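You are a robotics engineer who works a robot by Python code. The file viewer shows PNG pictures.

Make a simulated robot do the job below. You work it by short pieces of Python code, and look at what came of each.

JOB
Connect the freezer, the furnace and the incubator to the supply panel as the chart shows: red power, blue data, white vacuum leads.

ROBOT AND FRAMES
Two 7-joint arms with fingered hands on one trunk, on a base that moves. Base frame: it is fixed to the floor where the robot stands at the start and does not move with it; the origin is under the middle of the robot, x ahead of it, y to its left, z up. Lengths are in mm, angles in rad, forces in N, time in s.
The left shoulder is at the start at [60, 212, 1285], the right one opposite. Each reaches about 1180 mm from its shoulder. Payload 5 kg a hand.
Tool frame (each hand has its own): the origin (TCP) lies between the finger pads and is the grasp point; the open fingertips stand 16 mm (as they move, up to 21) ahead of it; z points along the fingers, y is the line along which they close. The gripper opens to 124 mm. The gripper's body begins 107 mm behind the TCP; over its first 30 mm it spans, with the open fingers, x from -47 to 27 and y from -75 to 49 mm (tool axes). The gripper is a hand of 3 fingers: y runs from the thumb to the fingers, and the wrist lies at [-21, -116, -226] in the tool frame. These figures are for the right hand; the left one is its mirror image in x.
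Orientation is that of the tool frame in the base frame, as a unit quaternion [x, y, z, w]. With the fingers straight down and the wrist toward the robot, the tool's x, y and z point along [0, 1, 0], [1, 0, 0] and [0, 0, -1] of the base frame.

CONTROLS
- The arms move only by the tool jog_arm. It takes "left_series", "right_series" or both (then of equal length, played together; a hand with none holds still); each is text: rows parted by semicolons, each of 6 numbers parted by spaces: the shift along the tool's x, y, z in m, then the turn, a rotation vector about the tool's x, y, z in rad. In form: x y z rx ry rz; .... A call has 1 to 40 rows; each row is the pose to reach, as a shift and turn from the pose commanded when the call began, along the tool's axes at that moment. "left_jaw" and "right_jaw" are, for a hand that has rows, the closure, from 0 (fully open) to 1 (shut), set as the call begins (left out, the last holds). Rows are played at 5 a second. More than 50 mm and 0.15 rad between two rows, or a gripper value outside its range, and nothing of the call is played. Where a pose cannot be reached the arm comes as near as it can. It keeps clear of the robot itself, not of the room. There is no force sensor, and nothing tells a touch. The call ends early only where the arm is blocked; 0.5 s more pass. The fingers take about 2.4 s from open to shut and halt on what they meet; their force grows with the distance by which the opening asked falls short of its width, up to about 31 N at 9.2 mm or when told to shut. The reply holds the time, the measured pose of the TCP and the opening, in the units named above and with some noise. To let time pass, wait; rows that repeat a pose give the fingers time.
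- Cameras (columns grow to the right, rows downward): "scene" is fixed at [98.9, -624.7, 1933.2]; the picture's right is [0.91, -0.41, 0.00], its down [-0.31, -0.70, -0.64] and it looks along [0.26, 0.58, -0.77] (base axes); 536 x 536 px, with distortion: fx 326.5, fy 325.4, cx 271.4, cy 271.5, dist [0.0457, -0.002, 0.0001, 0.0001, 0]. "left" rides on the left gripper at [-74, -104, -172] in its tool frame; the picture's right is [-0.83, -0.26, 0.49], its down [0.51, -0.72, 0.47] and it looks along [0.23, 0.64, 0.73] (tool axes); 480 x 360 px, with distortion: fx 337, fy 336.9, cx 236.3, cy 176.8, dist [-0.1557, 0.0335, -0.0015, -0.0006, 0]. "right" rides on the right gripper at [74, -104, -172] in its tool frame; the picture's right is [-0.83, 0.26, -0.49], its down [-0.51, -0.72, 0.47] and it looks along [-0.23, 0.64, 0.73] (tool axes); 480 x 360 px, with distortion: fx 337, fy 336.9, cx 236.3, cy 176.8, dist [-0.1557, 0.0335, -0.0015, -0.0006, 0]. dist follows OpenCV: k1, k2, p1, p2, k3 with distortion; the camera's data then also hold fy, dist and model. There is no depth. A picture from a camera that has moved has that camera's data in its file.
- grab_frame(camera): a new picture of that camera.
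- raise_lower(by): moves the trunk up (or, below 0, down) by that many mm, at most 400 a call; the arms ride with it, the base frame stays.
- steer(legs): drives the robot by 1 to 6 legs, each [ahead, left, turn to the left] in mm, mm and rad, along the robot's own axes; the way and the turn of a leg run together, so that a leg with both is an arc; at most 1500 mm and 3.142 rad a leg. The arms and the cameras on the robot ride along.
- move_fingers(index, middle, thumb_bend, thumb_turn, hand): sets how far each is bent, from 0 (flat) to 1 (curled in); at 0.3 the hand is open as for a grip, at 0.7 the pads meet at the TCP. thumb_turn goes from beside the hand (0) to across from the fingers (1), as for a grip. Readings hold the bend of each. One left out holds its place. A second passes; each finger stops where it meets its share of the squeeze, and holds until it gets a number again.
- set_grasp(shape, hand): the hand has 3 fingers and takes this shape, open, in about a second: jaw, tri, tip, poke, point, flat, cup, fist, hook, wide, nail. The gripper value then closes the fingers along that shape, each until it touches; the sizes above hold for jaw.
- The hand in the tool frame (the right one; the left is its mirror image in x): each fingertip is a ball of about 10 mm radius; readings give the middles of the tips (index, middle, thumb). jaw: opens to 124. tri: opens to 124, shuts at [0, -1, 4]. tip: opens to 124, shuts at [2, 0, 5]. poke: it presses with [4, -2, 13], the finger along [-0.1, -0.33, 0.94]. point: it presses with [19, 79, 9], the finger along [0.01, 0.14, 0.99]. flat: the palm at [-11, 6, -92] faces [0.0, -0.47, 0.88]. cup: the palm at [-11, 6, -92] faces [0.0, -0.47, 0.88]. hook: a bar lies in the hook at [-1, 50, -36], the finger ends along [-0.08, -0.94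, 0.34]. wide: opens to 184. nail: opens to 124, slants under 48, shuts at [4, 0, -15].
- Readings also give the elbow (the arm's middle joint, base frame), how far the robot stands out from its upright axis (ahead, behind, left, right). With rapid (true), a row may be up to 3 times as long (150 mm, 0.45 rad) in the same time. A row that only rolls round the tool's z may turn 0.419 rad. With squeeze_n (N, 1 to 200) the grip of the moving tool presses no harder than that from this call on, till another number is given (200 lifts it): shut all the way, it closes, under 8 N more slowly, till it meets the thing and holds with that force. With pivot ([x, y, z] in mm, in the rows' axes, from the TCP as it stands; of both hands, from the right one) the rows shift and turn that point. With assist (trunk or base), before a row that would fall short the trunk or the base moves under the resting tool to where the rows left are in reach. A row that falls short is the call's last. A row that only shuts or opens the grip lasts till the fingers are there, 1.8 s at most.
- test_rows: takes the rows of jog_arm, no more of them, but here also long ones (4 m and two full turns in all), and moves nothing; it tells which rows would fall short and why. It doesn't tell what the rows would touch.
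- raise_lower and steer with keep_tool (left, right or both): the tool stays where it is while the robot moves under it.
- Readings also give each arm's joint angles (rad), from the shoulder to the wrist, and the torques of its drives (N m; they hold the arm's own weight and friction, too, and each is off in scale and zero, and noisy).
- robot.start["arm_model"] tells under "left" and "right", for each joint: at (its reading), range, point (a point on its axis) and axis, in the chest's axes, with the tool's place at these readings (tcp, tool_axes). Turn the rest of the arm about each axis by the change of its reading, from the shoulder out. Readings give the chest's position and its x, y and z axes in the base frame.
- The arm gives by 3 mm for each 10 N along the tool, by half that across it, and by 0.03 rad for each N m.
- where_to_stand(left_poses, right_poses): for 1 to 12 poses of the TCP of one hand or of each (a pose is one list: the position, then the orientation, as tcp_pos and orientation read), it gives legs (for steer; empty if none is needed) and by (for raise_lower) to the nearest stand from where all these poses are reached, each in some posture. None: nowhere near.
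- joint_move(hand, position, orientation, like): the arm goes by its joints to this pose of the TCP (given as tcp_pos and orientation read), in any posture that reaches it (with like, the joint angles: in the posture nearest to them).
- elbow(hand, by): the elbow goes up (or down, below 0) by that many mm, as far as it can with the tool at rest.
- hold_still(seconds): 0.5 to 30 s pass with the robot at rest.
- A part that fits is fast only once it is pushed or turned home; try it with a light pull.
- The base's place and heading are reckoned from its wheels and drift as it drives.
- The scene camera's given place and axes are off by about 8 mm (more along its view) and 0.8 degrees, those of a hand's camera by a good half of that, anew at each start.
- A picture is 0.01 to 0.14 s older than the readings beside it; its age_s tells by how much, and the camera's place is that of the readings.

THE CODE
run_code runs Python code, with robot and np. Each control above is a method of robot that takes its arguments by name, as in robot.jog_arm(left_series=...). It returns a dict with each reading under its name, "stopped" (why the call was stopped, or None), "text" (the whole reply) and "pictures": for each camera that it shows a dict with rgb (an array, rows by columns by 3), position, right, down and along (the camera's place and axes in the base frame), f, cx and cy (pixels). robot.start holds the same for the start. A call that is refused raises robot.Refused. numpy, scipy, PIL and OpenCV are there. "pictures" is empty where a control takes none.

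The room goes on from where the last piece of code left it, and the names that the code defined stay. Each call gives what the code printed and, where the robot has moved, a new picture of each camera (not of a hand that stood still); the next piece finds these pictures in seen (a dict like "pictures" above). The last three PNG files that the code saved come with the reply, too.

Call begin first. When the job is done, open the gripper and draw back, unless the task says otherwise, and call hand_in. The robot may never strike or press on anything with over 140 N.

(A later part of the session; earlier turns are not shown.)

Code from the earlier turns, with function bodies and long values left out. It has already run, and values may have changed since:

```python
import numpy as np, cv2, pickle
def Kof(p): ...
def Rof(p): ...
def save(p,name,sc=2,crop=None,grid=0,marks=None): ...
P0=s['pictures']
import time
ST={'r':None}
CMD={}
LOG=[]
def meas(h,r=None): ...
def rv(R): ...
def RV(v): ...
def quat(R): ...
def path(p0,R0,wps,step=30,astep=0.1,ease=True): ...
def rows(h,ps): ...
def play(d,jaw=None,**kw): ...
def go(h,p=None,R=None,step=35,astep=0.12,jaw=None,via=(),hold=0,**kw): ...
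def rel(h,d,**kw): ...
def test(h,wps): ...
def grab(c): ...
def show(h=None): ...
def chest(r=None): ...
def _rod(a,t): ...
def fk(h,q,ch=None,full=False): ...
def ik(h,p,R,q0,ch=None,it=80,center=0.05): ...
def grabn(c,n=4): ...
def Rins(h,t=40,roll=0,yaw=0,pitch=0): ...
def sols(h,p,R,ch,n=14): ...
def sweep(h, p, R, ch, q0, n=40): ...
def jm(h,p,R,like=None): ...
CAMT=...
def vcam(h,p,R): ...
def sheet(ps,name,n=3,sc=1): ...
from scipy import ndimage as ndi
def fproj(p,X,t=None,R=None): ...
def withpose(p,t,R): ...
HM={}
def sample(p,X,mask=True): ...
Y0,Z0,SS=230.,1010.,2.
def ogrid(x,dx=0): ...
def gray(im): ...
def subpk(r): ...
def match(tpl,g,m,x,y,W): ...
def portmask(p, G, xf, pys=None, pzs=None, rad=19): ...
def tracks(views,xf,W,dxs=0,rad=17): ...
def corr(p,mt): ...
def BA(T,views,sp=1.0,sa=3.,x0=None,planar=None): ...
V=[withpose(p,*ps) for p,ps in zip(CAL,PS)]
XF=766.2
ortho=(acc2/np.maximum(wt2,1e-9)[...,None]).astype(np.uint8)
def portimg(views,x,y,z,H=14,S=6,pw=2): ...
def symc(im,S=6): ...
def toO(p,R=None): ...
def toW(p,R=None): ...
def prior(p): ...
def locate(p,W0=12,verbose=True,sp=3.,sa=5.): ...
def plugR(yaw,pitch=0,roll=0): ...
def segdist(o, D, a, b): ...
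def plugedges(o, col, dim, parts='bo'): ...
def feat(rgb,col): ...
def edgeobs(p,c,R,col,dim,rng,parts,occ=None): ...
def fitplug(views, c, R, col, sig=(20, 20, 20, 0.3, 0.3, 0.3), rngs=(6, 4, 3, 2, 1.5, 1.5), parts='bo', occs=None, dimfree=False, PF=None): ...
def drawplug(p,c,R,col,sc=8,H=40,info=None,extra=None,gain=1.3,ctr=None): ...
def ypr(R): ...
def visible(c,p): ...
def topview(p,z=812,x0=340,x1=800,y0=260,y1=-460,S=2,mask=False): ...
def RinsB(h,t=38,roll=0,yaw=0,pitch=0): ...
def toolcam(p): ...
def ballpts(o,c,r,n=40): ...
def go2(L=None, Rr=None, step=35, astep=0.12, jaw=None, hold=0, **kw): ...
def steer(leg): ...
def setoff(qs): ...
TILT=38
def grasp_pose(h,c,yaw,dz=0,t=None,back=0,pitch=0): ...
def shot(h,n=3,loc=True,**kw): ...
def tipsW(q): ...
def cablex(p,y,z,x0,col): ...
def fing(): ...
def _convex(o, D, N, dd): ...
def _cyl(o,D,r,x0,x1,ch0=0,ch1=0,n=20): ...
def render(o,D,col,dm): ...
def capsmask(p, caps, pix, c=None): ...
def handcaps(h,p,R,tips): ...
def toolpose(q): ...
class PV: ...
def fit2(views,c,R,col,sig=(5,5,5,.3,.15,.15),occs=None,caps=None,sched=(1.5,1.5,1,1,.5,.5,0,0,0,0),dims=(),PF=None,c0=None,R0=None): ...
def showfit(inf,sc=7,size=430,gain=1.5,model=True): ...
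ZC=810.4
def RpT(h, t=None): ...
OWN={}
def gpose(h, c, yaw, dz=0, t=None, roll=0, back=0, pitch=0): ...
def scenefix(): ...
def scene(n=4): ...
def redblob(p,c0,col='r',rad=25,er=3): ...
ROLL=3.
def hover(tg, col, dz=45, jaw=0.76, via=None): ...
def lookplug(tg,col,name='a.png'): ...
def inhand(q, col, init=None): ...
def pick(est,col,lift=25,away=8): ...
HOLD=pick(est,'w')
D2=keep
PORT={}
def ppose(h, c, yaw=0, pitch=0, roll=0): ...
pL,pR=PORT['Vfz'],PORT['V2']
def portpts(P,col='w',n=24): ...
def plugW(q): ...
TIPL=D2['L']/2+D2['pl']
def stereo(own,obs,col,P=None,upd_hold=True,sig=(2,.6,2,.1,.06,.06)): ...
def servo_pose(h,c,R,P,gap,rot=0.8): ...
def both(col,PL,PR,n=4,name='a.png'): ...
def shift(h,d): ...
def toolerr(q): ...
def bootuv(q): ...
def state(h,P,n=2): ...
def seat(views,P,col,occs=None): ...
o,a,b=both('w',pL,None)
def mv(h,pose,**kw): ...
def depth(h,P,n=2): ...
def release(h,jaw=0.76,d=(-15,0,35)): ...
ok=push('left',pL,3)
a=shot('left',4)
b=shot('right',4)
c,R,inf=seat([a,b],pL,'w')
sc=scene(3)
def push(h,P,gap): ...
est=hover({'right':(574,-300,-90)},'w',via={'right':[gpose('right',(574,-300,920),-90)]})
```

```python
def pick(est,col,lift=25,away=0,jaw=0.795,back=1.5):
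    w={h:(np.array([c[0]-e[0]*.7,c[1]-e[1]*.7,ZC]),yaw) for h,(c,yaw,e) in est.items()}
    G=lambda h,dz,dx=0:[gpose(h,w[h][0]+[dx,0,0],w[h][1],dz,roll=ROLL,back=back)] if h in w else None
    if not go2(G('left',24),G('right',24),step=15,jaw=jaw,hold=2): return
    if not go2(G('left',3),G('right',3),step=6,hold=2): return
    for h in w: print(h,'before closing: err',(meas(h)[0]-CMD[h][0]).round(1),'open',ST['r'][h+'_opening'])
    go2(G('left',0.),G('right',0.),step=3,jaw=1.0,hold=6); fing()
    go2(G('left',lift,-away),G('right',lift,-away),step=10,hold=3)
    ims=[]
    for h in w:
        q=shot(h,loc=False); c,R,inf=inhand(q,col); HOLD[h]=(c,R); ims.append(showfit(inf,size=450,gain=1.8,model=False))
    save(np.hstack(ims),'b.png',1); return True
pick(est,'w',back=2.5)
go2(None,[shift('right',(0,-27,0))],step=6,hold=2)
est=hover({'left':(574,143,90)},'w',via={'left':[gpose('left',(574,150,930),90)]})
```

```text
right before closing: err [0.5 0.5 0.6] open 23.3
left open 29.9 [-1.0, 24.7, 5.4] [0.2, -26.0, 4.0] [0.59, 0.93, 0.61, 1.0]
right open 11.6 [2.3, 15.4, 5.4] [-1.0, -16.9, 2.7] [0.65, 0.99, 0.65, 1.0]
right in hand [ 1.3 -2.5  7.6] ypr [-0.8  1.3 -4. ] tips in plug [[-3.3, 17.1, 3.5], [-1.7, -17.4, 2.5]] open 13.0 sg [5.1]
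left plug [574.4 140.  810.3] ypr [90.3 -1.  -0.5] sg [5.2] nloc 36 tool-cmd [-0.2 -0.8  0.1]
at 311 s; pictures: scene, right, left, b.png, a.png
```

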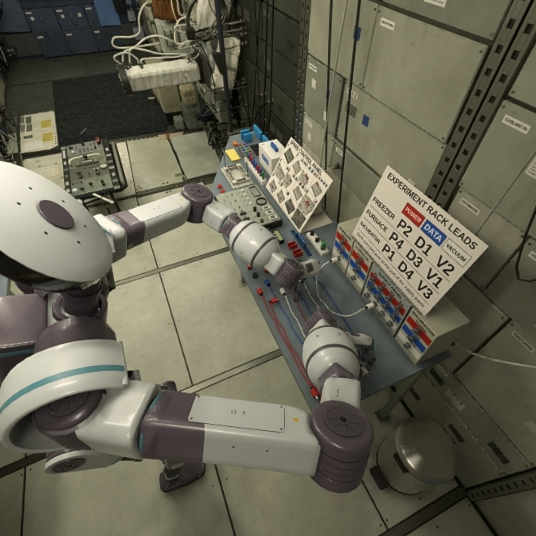

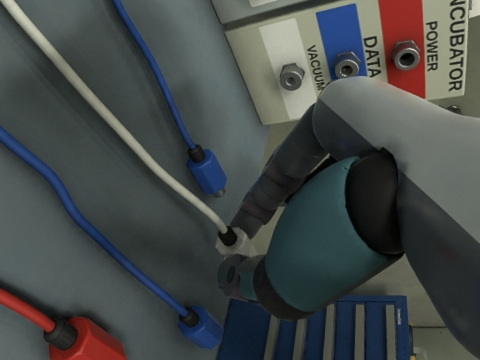

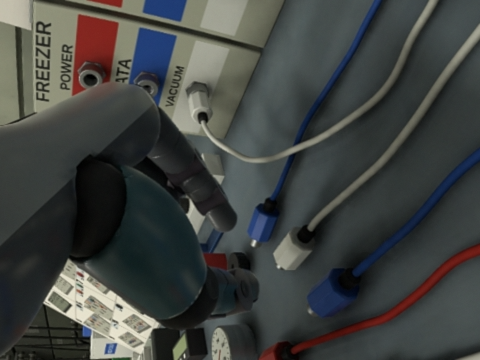

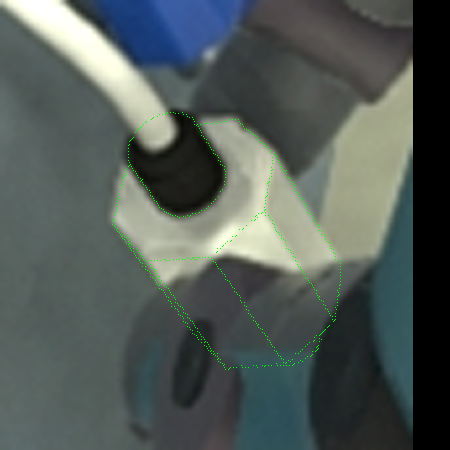

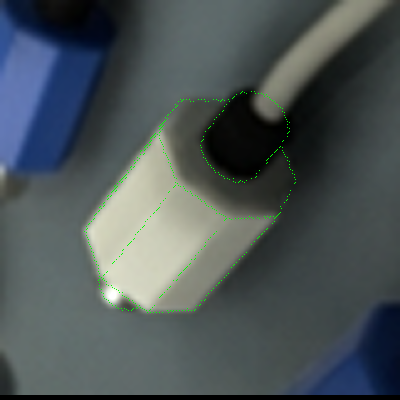

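```python
go2(None,[shift('right',(0,10,0))],step=6)
pick(est,'w',back=1.)
DONE={'Vfz','V2'}
def clearance(h,pose,opening=14,skip=(),extra=()):
    p,R=toW(*pose); sg=1 if h=='right' else -1; y=opening/2+9.5; tips=[[2*sg,y-.5,5],[-13*sg,-4,-58],[0,-y-.5,3.5]]
    caps=handcaps(h,p,R,tips); rr=[9.,9.5,11,13,10.5,11.5,12,20,10,11,13]
    caps=[(a,b,r) for (a,b,_),r in zip(caps,rr)]+[(p+R@[-5*sg,25,-100],p+R@[-10*sg,-60,-160],32.),(p+R@[74*sg,-104,-172],p+R@[74*sg,-104,-190],25.)]
    S=np.array([a+(b-a)*s for a,b,r in caps for s in np.linspace(0,1,7)]); r=np.repeat([c[2] for c in caps],7); best=(XF-(S[:,0]+r).max(),'face')
    for k,P in PORT.items():
        if k in skip: continue
        segs=[(P[0]-(25.8 if k in DONE else 0),XF,10.3)]+([(P[0]-55,P[0],4.5)] if k in DONE else [])
        for x0,x1,rad in segs:
            dx=np.maximum(0,np.maximum(x0-S[:,0],S[:,0]-x1)); dr=np.maximum(0,np.hypot(S[:,1]-P[1],S[:,2]-P[2])-rad); d=(np.hypot(dx,dr)-r).min()
            if d<best[0]: best=(d,k)
    return round(best[0],1),best[1]
def rolltable(h,k,rolls=(-25,-15,-8,0,8,15,25)):
    for ro in rolls: print(h,k,'roll',ro,[clearance(h,ppose(h,PORT[k]-[12.9,0,0],0,0,ro),op,skip=(k,)) for op in (14,24,30)])
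rolltable('right','V1')
```

```text
left before closing: err [ 1.  -0.5  0.1] open 24.8
left open 11.3 [-2.0, 15.4, 4.6] [0.8, -16.4, 2.8] [0.65, 1.0, 0.65, 1.0]
right open 13.7 [3.0, 15.0, 4.6] [0.6, -18.7, 3.2] [0.65, 1.0, 0.65, 1.0]
left in hand [-0.3 -2.8 12.8] ypr [ 10.  -10.8   0.6] tips in plug [[-10.5, -15.2, 3.4], [-3.9, 17.1, 4.9]] open 12.6 sg [3.6]
right V1 roll -25 [(np.float64(15.6), 'V2'), (np.float64(11.5), 'V2'), (np.float64(9.1), 'V2')]
right V1 roll -15 [(np.float64(13.5), 'V2'), (np.float64(9.2), 'V2'), (np.float64(6.4), 'V2')]
right V1 roll -8 [(np.float64(11.3), 'V2'), (np.float64(7.2), 'V2'), (np.float64(4.6), 'V2')]
right V1 roll 0 [(np.float64(7.4), 'V2'), (np.float64(4.1), 'V2'), (np.float64(1.6), 'V2')]
right V1 roll 8 [(np.float64(2.8), 'V2'), (np.float64(-0.5), 'V2'), (np.float64(-2.3), 'V2')]
right V1 roll 15 [(np.float64(-1.0), 'V2'), (np.float64(-4.5), 'V2'), (np.float64(-6.4), 'V2')]
right V1 roll 25 [(np.float64(-5.8), 'V2'), (np.float64(-9.7), 'V2'), (np.float64(-11.5), 'V2')]
at 319 s; pictures: scene, right, left, b.png
```

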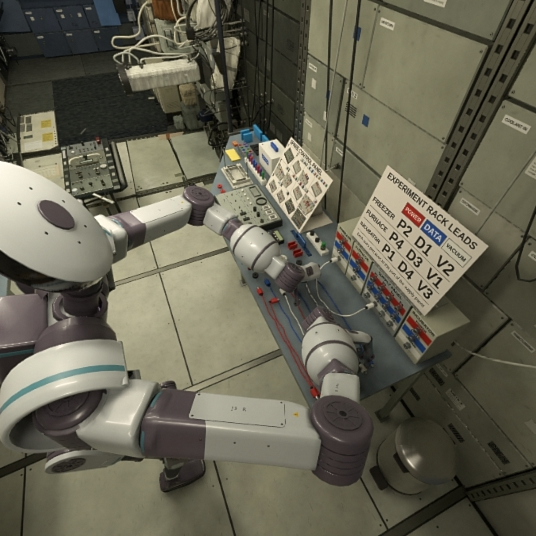

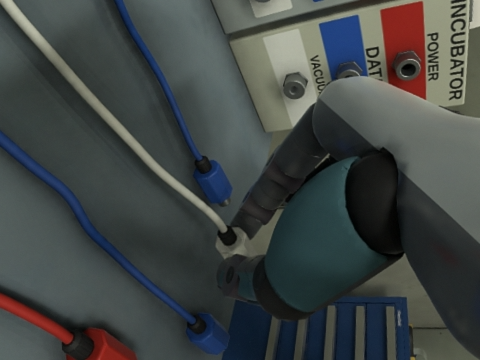

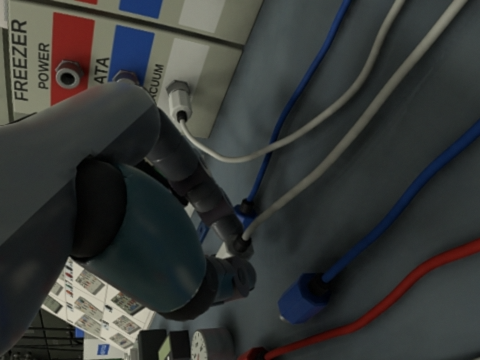

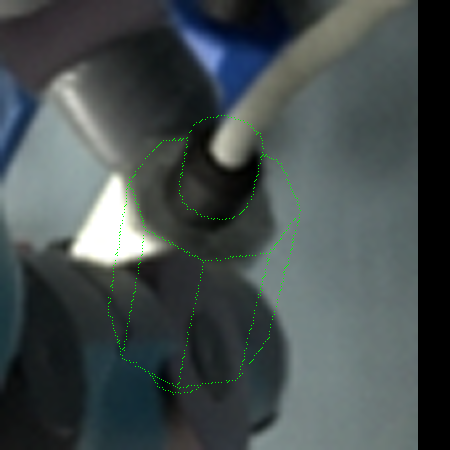

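```python
def putdown(h,lift=25):
    mv(h,shift(h,(0,0,-(lift-3.5))),step=8,hold=2); mv(h,CMD[h],jaw=0.78,hold=4); mv(h,shift(h,(0,0,42)),step=12,hold=3)
putdown('left')
est=lookplug({'left':(574,148,90)},'w')
```

```text
left plug [575.2 148.3 810.6] ypr [89.4 -0.5 -0.4] sg [3.2] nloc 34 tool-cmd [-0.1  0.1 -0.2]
at 324 s; pictures: scene, left, a.png
```

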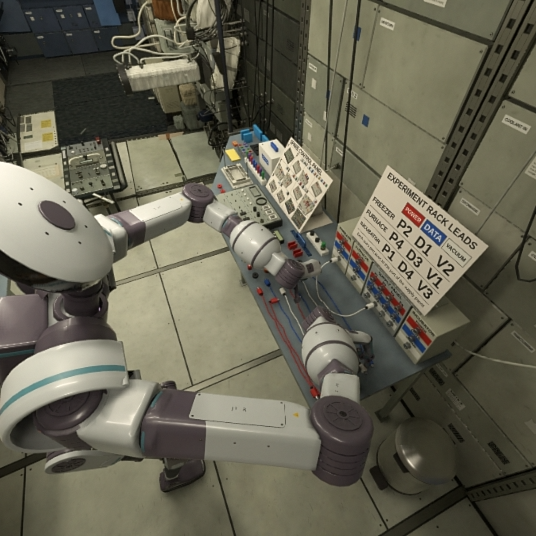

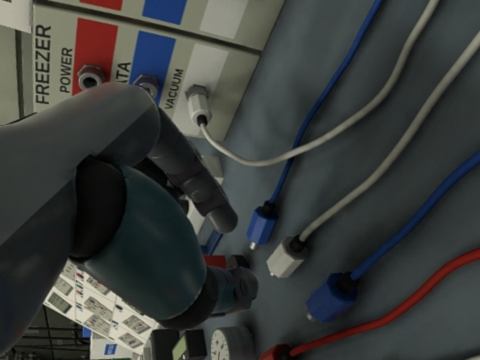

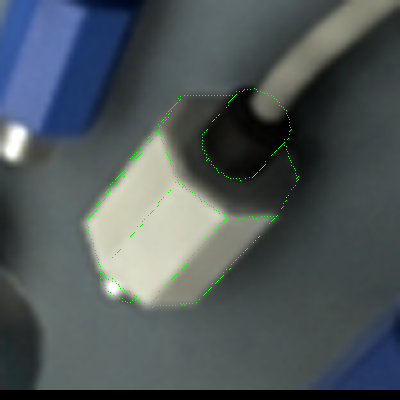

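```python
pick(est,'w',back=1.5)
q=shot('right',loc=False); c,R,inf=inhand(q,'w'); HOLD['right']=(c,R)
```

```text
left before closing: err [-1.5  0.3 -0.8] open 23.5
left open 12.0 [-3.5, 15.1, 5.0] [1.1, -16.7, 3.3] [0.65, 1.0, 0.65, 1.0]
right open 13.8 [3.0, 15.0, 4.6] [-0.1, -19.3, 2.3] [0.65, 1.0, 0.65, 1.0]
left in hand [-2.4 -1.1  6.2] ypr [ 3.9  0.8 -1.7] tips in plug [[-2.7, -16.0, 0.7], [0.6, 17.8, 1.7]] open 13.2 sg [2.8]
right in hand [ 1.2 -2.1  7.3] ypr [ 0.5  2.4 -0.7] tips in plug [[-2.9, 17.0, 2.2], [-2.0, -17.5, 3.6]] open 13.8 sg [4.2]
at 330 s; pictures: scene, left, b.png
```

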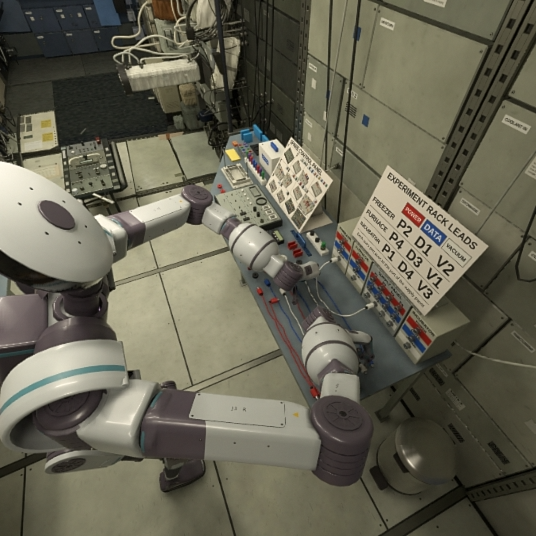

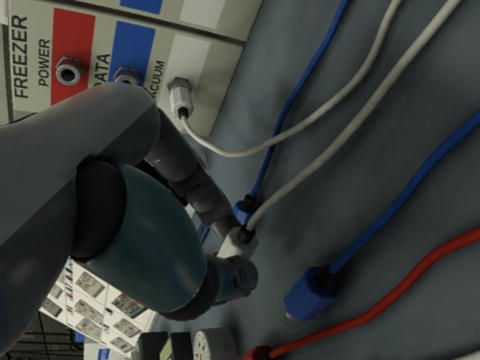

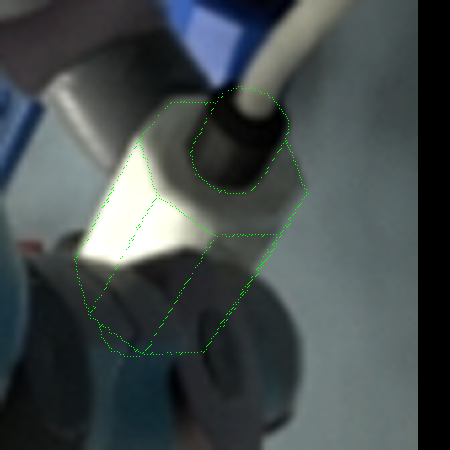

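```python
def spheres(h,pose,opening=14):
    p,R=toW(*pose); sg=1 if h=='right' else -1; y=opening/2+9.5; tips=[[2*sg,y-.5,5],[-13*sg,-4,-58],[0,-y-.5,3.5]]
    caps=handcaps(h,p,R,tips)+[(p+R@[-5*sg,25,-100],p+R@[-10*sg,-60,-160],32.),(p+R@[74*sg,-104,-172],p+R@[74*sg,-104,-190],25.),(p+R@[-10*sg,-60,-160],p+R@[-21*sg,-116,-226],55.)]
    return np.array([a+(b-a)*s for a,b,r in caps for s in np.linspace(0,1,7)]),np.repeat([c[2] for c in caps],7)
def handgap(pl,pr,ol=14,orr=30):
    A,ra=spheres('left',pl,ol); B,rb=spheres('right',pr,orr); return (np.linalg.norm(A[:,None]-B[None],axis=-1)-ra[:,None]-rb[None]).min().round()
def viewq(ho,pose_o,hi,pose_i,P,gap=3):
    p,R=toW(*pose_o); t,Rc=CAMT[ho+'_cal']; c=withpose(P0[ho],p+R@t,R@Rc); S,r=spheres(hi,pose_i); o=c['position']; out=[]
    for X in [P-[gap,0,0],P-[gap+8,0,0],P-[gap+42,0,0]]:
        u,v=fproj(c,X); d=(X-o)/np.linalg.norm(X-o); s=(S-o)@d; dist=np.linalg.norm(S-o-s[:,None]*d,axis=1)-r; cl=dist[s<np.linalg.norm(X-o)].min()
        ins=8<u<472 and 8<v<352; out.append((int(u),int(v),bool(ins and not HM[ho][int(v),int(u)]),round(float(cl),1)))
    return out,np.linalg.norm(P-o).round()
pR,pL=PORT['V1'],PORT['Vfu']
pi=ppose('right',pR-[3+TIPL,0,0],0,0,-12)
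for pos,yaw in [((695,110,915),0),((700,90,915),0),((700,90,915),-15),((700,80,940),-20),((700,70,960),-25),((700,110,915),-15),((705,60,960),-30)]:
    po=ppose('left',pos,yaw); print(pos,yaw,viewq('left',po,'right',pi,pR),handgap(po,pi),clearance('left',po))
```

```text
(695, 110, 915) 0 ([(228, 151, True, -2.5), (230, 146, True, -7.0), (241, 122, True, -0.1)], np.float64(403.0)) 58.0 (np.float64(47.1), 'Dfz')
(700, 90, 915) 0 ([(234, 159, True, -2.5), (236, 153, True, -6.1), (247, 129, True, -0.1)], np.float64(385.0)) 38.0 (np.float64(49.6), 'Dfz')
(700, 90, 915) -15 ([(226, 195, False, 2.5), (228, 189, False, -3.5), (236, 163, True, -4.9)], np.float64(396.0)) 45.0 (np.float64(46.4), 'Pfz')
(700, 80, 940) -20 ([(246, 212, False, 0.4), (248, 206, False, -1.7), (256, 179, True, -9.3)], np.float64(401.0)) 45.0 (np.float64(47.2), 'Pfz')
(700, 70, 960) -25 ([(264, 228, True, 0.1), (265, 221, True, -3.8), (272, 195, True, -13.1)], np.float64(405.0)) 44.0 (np.float64(47.8), 'face')
(700, 110, 915) -15 ([(221, 186, False, 3.3), (222, 181, False, -3.0), (230, 155, True, -4.4)], np.float64(413.0)) 64.0 (np.float64(38.5), 'Dfz')
(705, 60, 960) -30 ([(268, 238, True, 2.8), (269, 231, True, -1.9), (275, 203, True, -13.1)], np.float64(396.0)) 38.0 (np.float64(41.6), 'face')
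at 330 s; pictures: none, as the robot has not moved
```

```python
def bestobs(ho,hi,pose_i,P,holding=True,ymax=330,verbose=True,zmin=None):
    sg=1 if ho=='left' else -1; best=[]
    for dy in (150,190,230,270,310):
        if dy>ymax: continue
        for dz in (0,35,65,100):
            for x in (690,712):
                for yaw in (0,-12,-24):
                    for pitch in (0,-15,15):
                        pos=np.array([x,P[1]+sg*dy,P[2]+dz])
                        if zmin and pos[2]<zmin: continue
                        po=ppose(ho,pos,sg*yaw,pitch); vq,d=viewq(ho,po,hi,pose_i,P)
                        if not all(v[2] for v in vq): continue
                        sc=min(vq[0][3],6)+.7*min(vq[1][3],3)+.4*min(vq[2][3],4)-d/40-abs(pitch)/15-abs(yaw)/24
                        best.append((sc,pos,sg*yaw,pitch,po,vq,d))
    best.sort(key=lambda b:-b[0]); out=[]
    for sc,pos,yaw,pitch,po,vq,d in best:
        g=handgap(po,pose_i) if ho=='left' else handgap(pose_i,po,30,14); cl=clearance(ho,po,30)
        if g<35 or cl[0]<18: continue
        if min(np.linalg.norm(pos+[25,0,0]-PORT[k]+[40,0,0]) for k in DONE)<45: continue
        out.append((pos,yaw,pitch,po))
        if verbose: print(round(sc,1),pos,yaw,pitch,vq,d,g,cl)
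        if len(out)>=3: break
    return out
t0=time.time(); ob=bestobs('left','right',pi,pR); print(time.time()-t0)
```

```text
-7.0 [712.   117.75 917.2 ] -24 15 [(244, 189, True, 6.4), (244, 183, True, 0.0), (244, 156, True, -1.4)] 419.0 80.0 (np.float64(19.9), 'Dfz')
-7.1 [712.   237.75 852.2 ] 0 -15 [(161, 76, True, 7.4), (164, 71, True, 0.8), (176, 50, True, -1.7)] 479.0 185.0 (np.float64(41.1), 'face')
-7.3 [712.   237.75 852.2 ] 0 0 [(168, 78, True, 5.2), (169, 73, True, -1.2), (175, 49, True, 0.9)] 481.0 184.0 (np.float64(41.2), 'Vfz')
0.20859050750732422
at 330 s; pictures: none, as the robot has not moved
```

```python
def carry(wl,wr,step=24):
    tl,tr=test('left',wl),test('right',wr)
    if not(tl.startswith('every') and tr.startswith('every')): print(tl[:400],tr[:400]); return False
    return go2(wl,wr,step=step,astep=.09,hold=4)
wl=[ppose('left',(570,135,900),85),ppose('left',(620,115,960),35),ppose('left',(690,118,940),-15,10),ob[0][3]]
wr=[ppose('right',(570,-305,900),-85),ppose('right',(620,-200,960),-45),ppose('right',(690,-72.5,910),0,0,-12),ppose('right',pR-[TIPL+15,0,0],0,0,-12)]
if carry(wl,wr):
    fing(); o,a,b=both('w',None,pR)
```

```text
left open 11.0 [-2.1, 15.6, 6.3] [-1.3, -18.7, 3.9] [0.65, 1.0, 0.65, 1.0]
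right open 13.2 [1.7, 15.0, 4.2] [-0.1, -19.3, 2.3] [0.65, 1.0, 0.65, 1.0]
right in tool [ 1.96 -3.02  6.89] turn [-2.2 -0.3 -2.6] ypr W [ -2.4   0.3 -14.3] tip-port [-15.33  -0.39   0.55] sg [3.0, 1.5] nloc [5, 17]
at 338 s; pictures: scene, right, left, a.png
```

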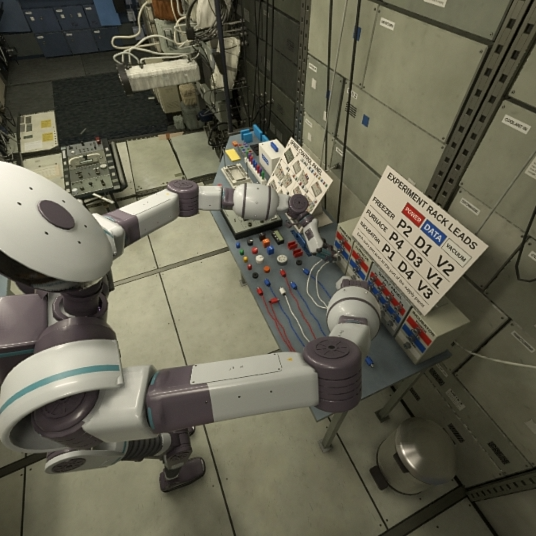

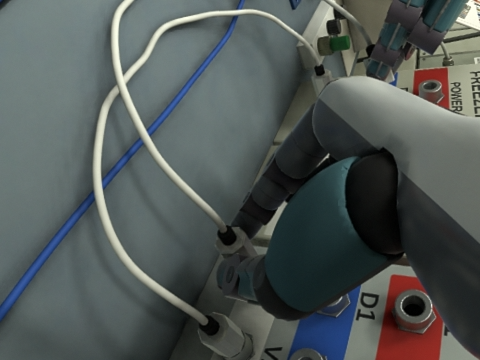

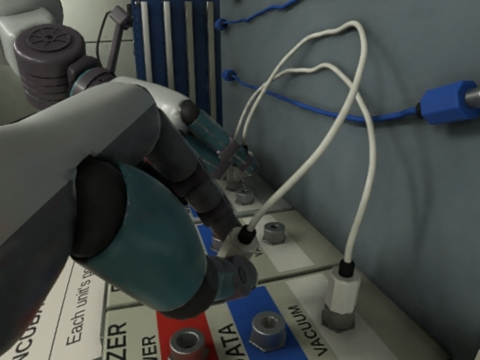

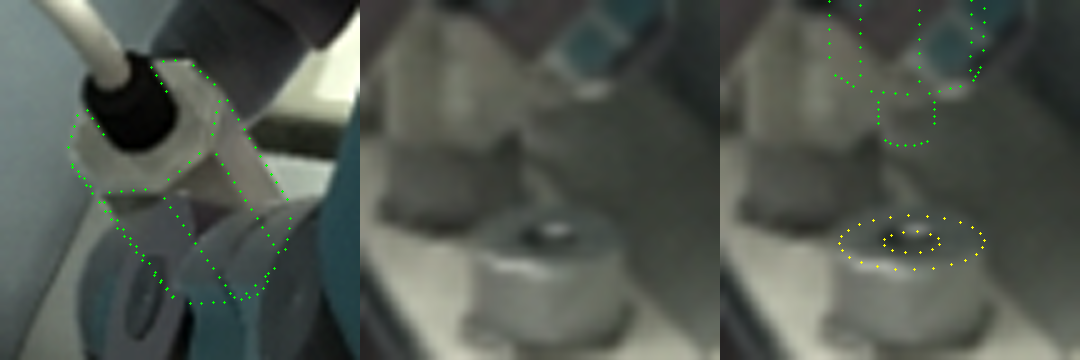

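```python
G=ogrid(XF); acc=np.zeros(G.shape); wt=np.zeros(G.shape[:2]); o3=ortho.astype(float)
for p in V:
    im,m=sample(p,G); m&=~portmask(p,G,XF,rad=14); d=G-p['position']; r=np.linalg.norm(d,axis=-1); w=(d[...,0]/r/r*300)**6*ndi.gaussian_filter(ndi.binary_erosion(m,iterations=4).astype(float),2)*m
    k=np.stack([(ndi.gaussian_filter(o3[...,c]*m,30)+1e-6)/(ndi.gaussian_filter(im[...,c].astype(float)*m,30)+1e-6) for c in range(3)],-1)
    acc+=im*k*w[...,None]; wt+=w
REFC=(acc/np.maximum(wt,1e-12)[...,None]).astype(np.float32); RM=(wt>1e-4)
for a_,b_ in [(0,60),(279,299),(519,544),(953,979),(1199,1280)]: RM[:,a_:b_]=False
RM[400:]=False; RM[:3]=False
idx=ndi.distance_transform_edt(~RM,return_distances=False,return_indices=True); REFC=REFC[idx[0],idx[1]]
lib7=r'''
_uu,_vv=np.meshgrid((np.arange(960)+.5)/2-.5,(np.arange(720)+.5)/2-.5)
_n=cv2.undistortPointsIter(np.stack([_uu,_vv],-1).reshape(-1,1,2),Kof(P0['left']),np.array(P0['left']['dist'],float),None,None,(3,30,1e-8))[:,0]
RAY2=np.c_[_n,np.ones(len(_n))].reshape(720,960,3).astype(np.float32); RAY1=cv2.resize(RAY2,(480,360),interpolation=cv2.INTER_AREA)
PIX=np.stack(np.meshgrid(np.arange(480),np.arange(360)),-1)
def spheremask(q,S,r,m):
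    o=np.array(q['position']); al=np.array(q['along']); k=(S-o)@al>40; S,r=S[k],r[k]
    if not len(S): return
    uv=fproj(q,S); z=(S-o)@al; d=np.linalg.norm(S-o,axis=1)
    for (u,v),zz,dd,rr in zip(uv,z,d,r):
        if dd/zz<1.6: cv2.circle(m,(int(round(u)),int(round(v))),int(np.ceil(rr/zz*q['f']*(1+.2*(dd/zz-1))+1)),1,-1)
def direct(q,its=7,sp=1.3,sa=2.2,dbg=False):
    h=q['cam']; t0,R0_=toW(*q['odo']); t,R=np.array(q['position']),Rof(q); I=np.log(q['rgb'].astype(np.float32)+12)
    occ=HM[h].copy(); S=[];rr=[]
    for k,P in PORT.items():
        for x in np.arange(0,(42 if k in DONE else 15),3.5): S.append([XF-x,P[1],P[2]]); rr.append(13.5 if x<4 else 11)
    spheremask(q,np.array(S),np.array(rr),occ); ho='left' if h=='right' else 'right'
    S,rr=spheres(ho,meas(ho,q['rd']),q['rd'][ho+'_opening']); spheremask(q,S,rr+3,occ)
    gb=lambda a,s:cv2.GaussianBlur(a,(0,0),s); w=None
    for it in range(its):
        ex=[1.5,1.,.5][it] if it<3 else 0
        D=RAY2@R.T.astype(np.float32); s=(XF-t[0])/np.maximum(D[...,0],1e-3); mx=((Y0-(t[1]+s*D[...,1]))*SS).astype(np.float32); my=((Z0-(t[2]+s*D[...,2]))*SS).astype(np.float32)
        mx=np.clip(mx,-10,2000); my=np.clip(my,-10,2000)
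        M=cv2.resize(cv2.remap(REFC,mx,my,cv2.INTER_LINEAR,borderMode=cv2.BORDER_REPLICATE),(480,360),interpolation=cv2.INTER_AREA); M=np.log(gb(M,.55)+12)
        ok=(cv2.resize(cv2.remap(RM.astype(np.float32),mx,my,cv2.INTER_NEAREST),(480,360),interpolation=cv2.INTER_AREA)>.99)&(occ==0); ok=cv2.erode(ok.astype(np.uint8),np.ones((3,3),np.uint8),borderValue=0).astype(np.float32)
        Ii=I
        if ex: M=gb(M,ex); Ii=gb(I,ex)
        w=ok if w is None else ok*np.maximum(w,.02)
        for k in range(2):
            W=gb(w,4)+1e-6; hp=lambda a:a-gb(a*w[...,None],4)/W[...,None]
            Mh=hp(M); Ih=hp(Ii); a=(gb((Mh*Ih).sum(2)*w,8)+1e-4)/(gb((Mh*Mh).sum(2)*w,8)+1e-4); a=np.clip(a,.6,1.5)[...,None]; r=Ih-a*Mh
            e=np.sqrt(gb((r*r).mean(2)*ok,1.2)/(gb(ok,1.2)+1e-6)); sg=.035+.18*np.sqrt(gb((Mh*Mh).mean(2)*ok,1.2)/(gb(ok,1.2)+1e-6))*(2 if it<2 else 1); w=ok/(1+(e/sg)**4)
        gx=cv2.Sobel(M,cv2.CV_32F,1,0,ksize=3)/8*a; gy=cv2.Sobel(M,cv2.CV_32F,0,1,ksize=3)/8*a
        k=(w>.02)&((gx*gx+gy*gy).sum(2)>4e-4)
        if k.sum()<50: q=dict(q); q['nd']=0; return q
        Dk=RAY1[k].astype(float)@R.T; X=t+Dk*((XF-t[0])/Dk[:,0])[:,None]; u0=fproj(q,X,t,R); F=[]
        for j in range(6):
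            d=np.zeros(6); d[j]=.05; F.append((fproj(q,X,t+d[:3],RV(d[3:]/1000)@R)-u0)/.05)
        F=np.stack(F,-1); J=-(gx[k][:,:,None]*F[:,None,0]+gy[k][:,:,None]*F[:,None,1]); ww=(np.sqrt(w[k])/sg[k]/6)[:,None]
        J=(J*ww[...,None]).reshape(-1,6); rr_=(r[k]*ww).ravel(); Wp=np.diag(1/np.array([sp]*3+[sa]*3)**2); cur=np.r_[t-t0,rv(R@R0_.T)*1000]
        Hs=J.T@J+Wp; d=np.linalg.solve(Hs,J.T@rr_-Wp@cur); t=t+d[:3]; R=RV(d[3:]/1000)@R
    q=withpose(q,t,R); q['cov']=np.linalg.inv(Hs); q['nd']=int(w[k].sum()); q['dlast']=d; q['doff']=np.r_[t-t0,rv(R@R0_.T)*1000]
    v=R@[0,0,209.]; A=np.c_[np.eye(3),-np.array([[0,-v[2],v[1]],[v[2],0,-v[0]],[-v[1],v[0],0]])/1000]; q['sdtip']=np.sqrt(np.diag(A@q['cov']@A.T))
    if dbg: q['dbg']=np.clip(q['rgb']*(.35+1.1*w[...,None]),0,255).astype(np.uint8)
    return q
def shot(h,n=3,loc=True,**kw):
    p=grabn(h,n)
    if not loc: return prior(p)
    q=locate(p,verbose=False,sp=1.5,sa=2.5,W0=8); q=direct(q,**kw); q['nloc']=(q['nloc'],q['nd']); return q
'''
open('lib7.py','w').write(lib7); exec(lib7)
t0=time.time(); ims=[]
for q in (a,b):
    q2=direct(q,dbg=True); q3=direct(prior(q)); print(q2['nd'],q2['doff'].round(1),q2['dlast'].round(2),q2['sdtip'],'vs patch',toolpose(q2)[0]-toolpose(q)[0],'from prior',toolpose(q3)[0]-toolpose(q2)[0])
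    im=cv2.resize(q2['dbg'],None,fx=3,fy=3,interpolation=cv2.INTER_CUBIC); im0=cv2.resize(np.clip(q['rgb']*1.6,0,255).astype(np.uint8),None,fx=3,fy=3,interpolation=cv2.INTER_CUBIC)
    ks=[k for k in PORT if k not in DONE and visible(PORT[k],q2)]+['V1']
    ims.append(np.vstack([cv2.resize(q2['dbg'],None,fx=1.5,fy=1.5),np.hstack([drawplug(q2,PORT[k],None,'w',4,30,extra=portpts(PORT[k]),gain=1.8) for k in (ks*3)[-3:]])]))
print(time.time()-t0); save(np.hstack(ims),'a.png',1)
```

```text
3315 [-0.1  1.2 -0.5 -0.   0.4  0.1] [-0.01  0.01 -0.    0.    0.01  0.01] [0.096 0.154 0.101] vs patch [-0.224  0.086 -0.017] from prior [-0.178  0.197 -0.233]
1565 [ 1.5 -0.9  0.6 -2.1 -1.  -0.7] [ 0.06 -0.03  0.   -0.07 -0.1   0.15] [0.31  0.109 0.171] vs patch [ 1.658 -1.228  0.57 ] from prior [-1.683 -0.147 -0.058]
3.184770345687866
at 338 s; pictures: a.png
```

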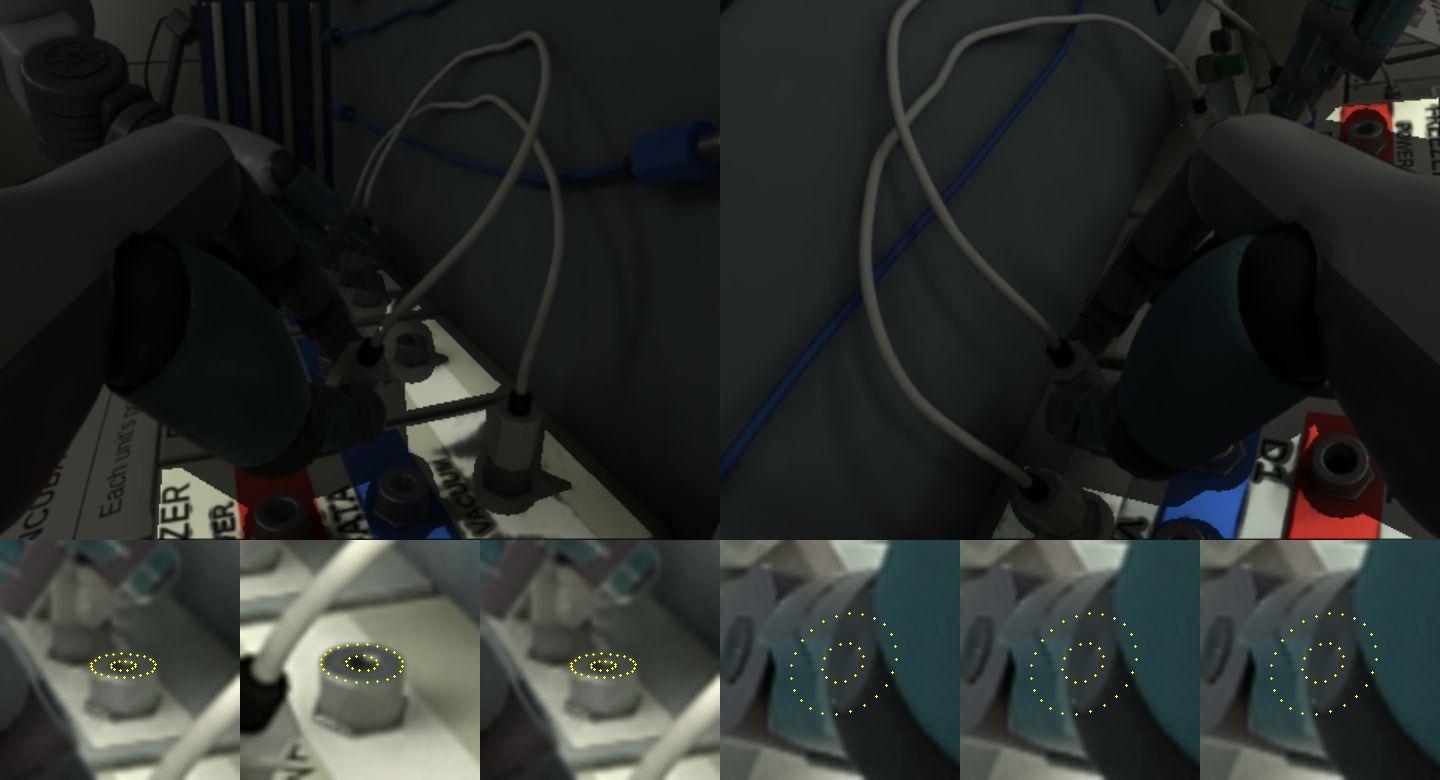

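```python
src=open('lib7.py').read().replace("sg=.035+.18*","sg=.05+.33*").replace("its=7","its=11").replace("t=t+d[:3]; R=RV(d[3:]/1000)@R\n","d=d*1.4; t=t+d[:3]; R=RV(d[3:]/1000)@R\n        if it>4 and np.abs(d).max()<.02: break\n").replace("/sg[k]/6)","/sg[k]/4)")
open('lib7.py','w').write(src); exec(src)
ims=[]
for q in (a,b):
    q2=direct(q,dbg=True); q3=direct(prior(q)); print(q2['nd'],q2['doff'].round(1),q2['dlast'].round(2),q2['sdtip'],'vs patch',toolpose(q2)[0]-toolpose(q)[0],'from prior',toolpose(q3)[0]-toolpose(q2)[0])
    ks=['Pfz','Dfz','V1'] if q is a else ['P1','D1','Pfz']
    ims.append(np.vstack([cv2.resize(q2['dbg'],None,fx=1.5,fy=1.5),np.hstack([drawplug(q2,PORT[k],None,'w',5,24,extra=portpts(PORT[k],{'P':'r','D':'b','V':'w'}[k[0]]),gain=1.8) for k in ks])]))
save(np.hstack(ims),'a.png',1)
a=direct(a); b=direct(b); c,R,inf=stereo(b,a,'w',pR); save(showfit(inf,size=400,gain=2.2),'b.png',1)
```

```text
4336 [-0.   1.2 -0.5  0.1  0.4 -0. ] [-0.   -0.   -0.   -0.01 -0.01  0.01] [0.083 0.139 0.09 ] vs patch [-0.161  0.037 -0.008] from prior [-0.037  0.07  -0.129]
2566 [ 1.5 -0.9  0.9 -3.1 -0.9 -0.6] [-0.01  0.   -0.01 -0.01 -0.04 -0.01] [0.23  0.082 0.147] vs patch [ 1.665 -1.303  0.809] from prior [-0.386 -0.107  0.076]
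right in tool [ 2.22 -3.56  6.34] turn [-0.5 -0.2 -0.8] ypr W [ -3.    0.3 -15.2] tip-port [-14.22  -2.44   1.73] sg [2.8, 2.2] nloc [5, 17]
at 338 s; pictures: a.png, b.png
```

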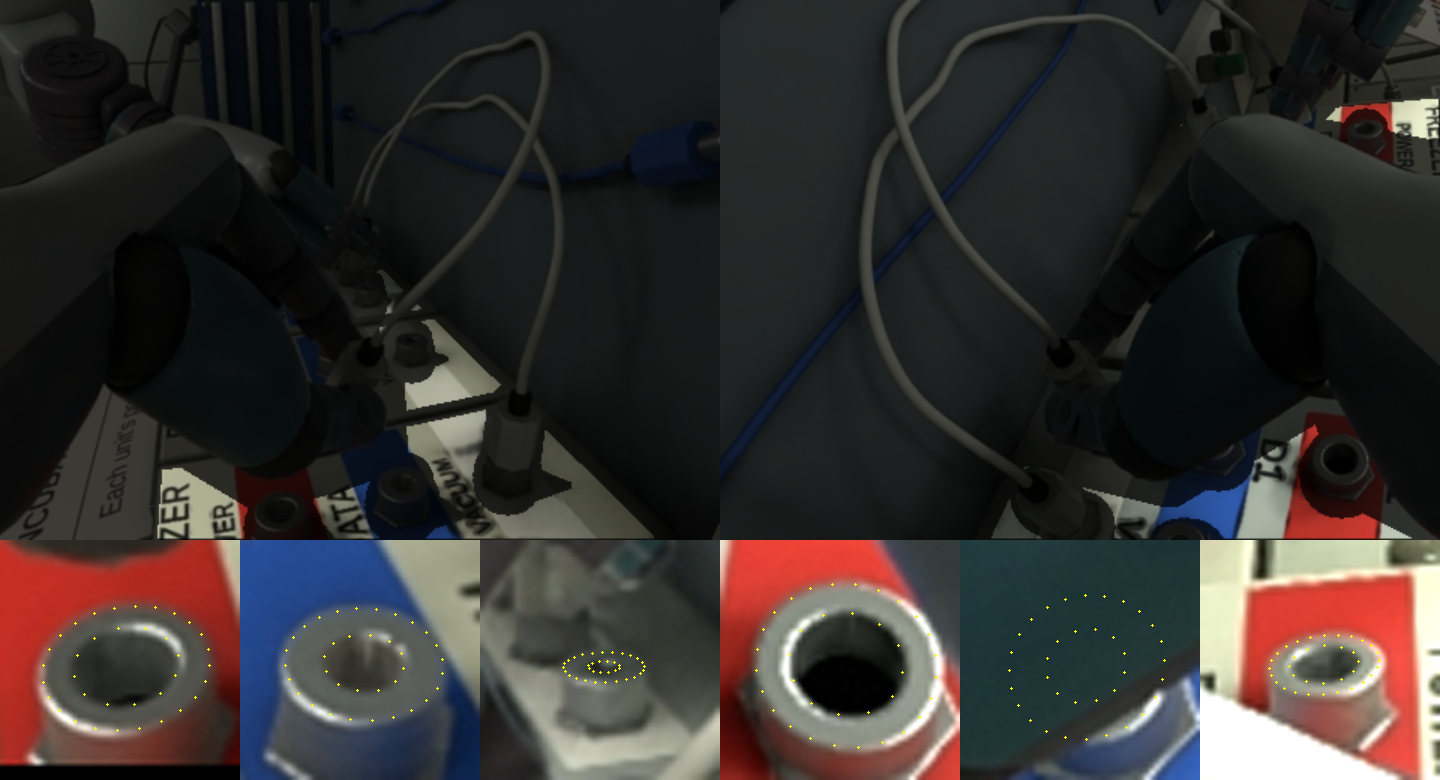

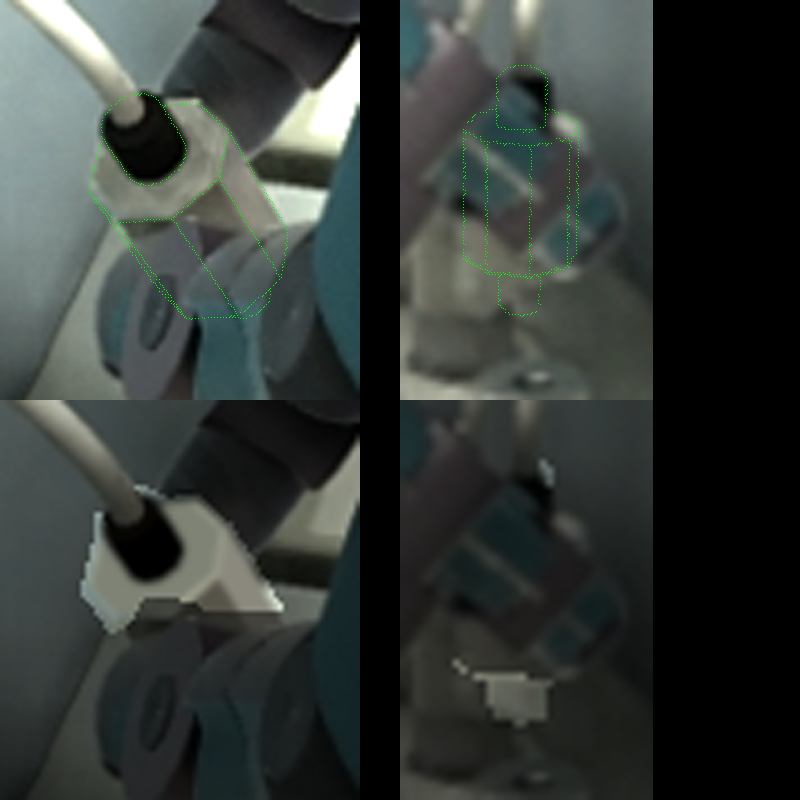

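```python
def ymean(h):
    ys=[]
    for p in LOG[::-1]:
        if p['rd'][h+'_opening']>19: break
        tp=np.array(p['rd'][h+'_fingertips']); y=(tp[0,1]+tp[2,1])/2
        if y not in ys: ys.append(y)
    return np.mean(ys[:6]),ys[:6]
YB={'right':-0.3,'left':0.8}
def ownfit(q,col,y,init,sy=.1):
    h=q['cam']; p=toolcam(q); o=p['position']; c=init[0]; c=o+(c-o)*(y-o[1])/(c[1]-o[1]); Rn=RinsB(h,TILT,roll=ROLL*(1 if h=='right' else -1)).T
    c,R,inf=fit2([p],c,init[1],col,sig=(3,sy,3,.1,.05,.05),occs=[OWN[h]],R0=Rn,dims=('w','br','bl'),sched=(1,1,.5,.5,0,0,0))
    return c,R,inf,ypr(Rn.T@R)
L1=[p for p in LOG if 259<p['rd']['time']<266 and p['cam']!='scene']
for p in L1:
    h=p['cam']; tp=np.array(p['rd'][h+'_fingertips']); Rn=RinsB(h,TILT,roll=ROLL*(1 if h=='right' else -1)).T
    y={'left':0.55,'right':-1.05}[h]; c,R,inf,an=ownfit(p,'w',y,(np.array([2.5 if h=='right' else -1.3,y,6.8]),Rn))
    print(h,p['rd']['time'],'ym',round((tp[0,1]+tp[2,1])/2,2),c.round(2),an,'tip',(c+TIPL*R[:,0]).round(2),{k:round(inf['dm'][k],2) for k in('w','br','bl')})
print(ymean('right'),ymean('left'))
for q in [p for p in LOG if p['cam']=='right'][-3:]:
    c,R,inf,an=ownfit(q,'w',-2.3,HOLD['right']); print(c.round(2),an,'tip',(c+TIPL*R[:,0]).round(2),{k:round(inf['dm'][k],2) for k in('w','br','bl')})
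```

```text
left 260.4 ym -0.1 [-1.7   0.6   5.28] [-1.  -0.5 -0.3] tip [16.29  0.98 19.61] {'w': np.float64(19.1), 'br': np.float64(4.9), 'bl': np.float64(9.94)}
right 260.4 ym -0.35 [ 2.36 -1.02  7.57] [ 0.6  0.5 -2.2] tip [-15.87  -0.76  21.59] {'w': np.float64(19.45), 'br': np.float64(4.93), 'bl': np.float64(9.69)}
left 262.4 ym -1.25 [-1.06  0.57  6.44] [-1.1  0.4  2.7] tip [17.15  1.02 20.48] {'w': np.float64(19.0), 'br': np.float64(4.91), 'bl': np.float64(9.9)}
right 262.4 ym -0.35 [ 2.4  -1.01  7.41] [ 0.6  0.6 -1.9] tip [-15.87  -0.74  21.39] {'w': np.float64(19.24), 'br': np.float64(4.89), 'bl': np.float64(9.77)}
left 265.1 ym -1.25 [-1.08  0.5   6.31] [-1.1  0.5  2.8] tip [17.16  0.95 20.31] {'w': np.float64(19.0), 'br': np.float64(4.91), 'bl': np.float64(9.92)}
right 265.1 ym -0.75 [ 2.59 -1.02  7.94] [ 0.4  0.  -5.2] tip [-15.53  -0.85  22.09] {'w': np.float64(19.63), 'br': np.float64(4.92), 'bl': np.float64(9.79)}
(np.float64(-2.0999999999999996), [np.float64(-2.1500000000000004), np.float64(-2.3499999999999996), np.float64(-1.6999999999999993), np.float64(-2.1999999999999993)]) (np.float64(-1.7000000000000002), [np.float64(-1.5499999999999998), np.float64(-1.8500000000000005)])
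[ 1.76 -2.23  7.34] [ 0.8  0.2 -3.5] tip [-16.41  -1.9   21.43] {'w': np.float64(19.01), 'br': np.float64(4.9), 'bl': np.float64(9.73)}
[ 1.75 -2.2   7.43] [ 0.4  0.2 -3.3] tip [-16.41  -2.03  21.54] {'w': np.float64(19.02), 'br': np.float64(4.92), 'bl': np.float64(9.62)}
[ 2.07 -2.28  7.47] [-0.8  1.1 -3.1] tip [-16.32  -2.58  21.28] {'w': np.float64(19.07), 'br': np.float64(4.89), 'bl': np.float64(9.46)}
at 338 s; pictures: none, as the robot has not moved
```

```python
YB={'right':-0.5,'left':1.2}; D2['brs']={'w':4.9,'b':4.9,'r':5.0}
def align(h,k,col,gap=3.,n=4,tol=.4,name='a.png'):
    P=PORT[k]; y=ymean(h)[0]+YB[h]
    for it in range(n):
        q=shot(h,4); c,R,inf,an=ownfit(q,col,y,HOLD[h]); HOLD[h]=(c,R); cw,Rw=plugW(q); e=cw+TIPL*Rw[:,0]-P
        print(h,k,'in tool',c.round(1),an,'W',ypr(Rw),'tip-port',e.round(2),'n',q['nloc'],'sd',q.get('sdtip',np.zeros(3)).round(2),'w',round(inf['dm']['w'],1),'sg',inf['sg'],'open',q['rd'][h+'_opening'])
        good=np.hypot(e[1],e[2])<tol*(1+.4*it) and abs(e[0]+gap)<1.2 and np.abs(ypr(Rw)[:2]).max()<2.5
        if good or it==n-1: break
        mv(h,servo_pose(h,cw,Rw,P,gap,rot=.9 if it==0 else .4),step=5,hold=3)
    save(np.hstack([showfit(inf,size=400,gain=2,model=False),cv2.resize(q['rgb'],(533,400))]),name,1)
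    return (-e[0]) if good or (np.hypot(e[1],e[2])<1 and abs(e[0]+gap)<2) else None
def plugin(h,k,col):
    g=align(h,k,col)
    if g is None: print('not aligned'); return False
    ok=push(h,PORT[k],g)
    if ok:
        q=LOGQ[h]; c,R,inf,an=ownfit(q,col,HOLD[h][0][1],HOLD[h]); pT,RT=toolpose(q); print('seated: centre-port',(pT+RT@c-PORT[k]+[12.9,0,0]).round(2),ypr(RT@R)); DONE.add(k)
    return ok
LOGQ={}
def state(h,P,n=2):
    q=shot(h,n); LOGQ[h]=q; c,R=plugW(q); print('  ',h,'tip-port',(c+TIPL*R[:,0]-P).round(1),'toolerr',toolerr(q)[0],'boot',bootuv(q).round(1),'open',q['rd'][h+'_opening'],'tq',q['rd'][h+'_joint torques'][:4],'n',q['nloc']); return q
ok=plugin('right','V1','w'); print(ok)
```

```text
right V1 in tool [ 2.  -2.5  7.3] [-1.5  1.6 -2.6] W [ -2.3  -0.2 -13.8] tip-port [-13.47  -1.27   0.83] n (5, 2572) sd [0.23 0.08 0.15] w 19.1 sg [2.0] open 13.2
right V1 in tool [ 2.7 -2.6  7. ] [ 1.9 -1.5 -3. ] W [  2.7  -3.9 -14.1] tip-port [-3.52  1.09 -1.89] n (5, 2261) sd [0.24 0.09 0.14] w 18.9 sg [2.9] open 13.4
right V1 in tool [ 1.9 -2.6  7.4] [ 2.2 -0.3 -4.5] W [  2.1  -1.3 -15.8] tip-port [-1.78  0.21  0.62] n (3, 2396) sd [0.21 0.08 0.13] w 19.3 sg [2.6] open 13.4
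right V1 in tool [ 2.5 -2.6  6.8] [ 3.7 -0.9 -4.5] W [  2.5  -1.5 -15.5] tip-port [-4.46  0.48  0.08] n (6, 2604) sd [0.21 0.08 0.13] w 18.8 sg [2.5] open 13.5
   right tip-port [ 2.7  0.8 -0.2] toolerr [0.9 0.5 1.4] boot [226.8 237. ] open 12.3 tq [50.28, 2.15, 13.44, -4.11] n (7, 2694)
   right tip-port [6.3 1.4 0.6] toolerr [-2.6  1.1  2.3] boot [226.5 235.8] open 11.9 tq [53.45, 4.79, 14.72, -8.22] n (8, 2862)
   right tip-port [10.5  1.3  0.4] toolerr [-4.3  1.   2.1] boot [226.  235.6] open 11.9 tq [54.84, 4.99, 15.04, -9.84] n (10, 3069)
   right tip-port [ 8.5  0.4 -0.2] toolerr [2.7 0.1 1.4] boot [227.5 238.5] open 12.4 tq [48.03, 0.64, 13.83, -2.58] n (9, 3125)
pull: gave 2.02 OK
   right tip-port [10.4  1.3  0.2] toolerr [-3.5  1.   1.9] boot [226.1 236.6] open 11.6 tq [56.26, 3.66, 16.48, -9.75] n (10, 3118)
seated: centre-port [-0.66  0.28  0.44] [  2.1  -2.5 -13.9]
True
at 352 s; pictures: scene, right, a.png
```

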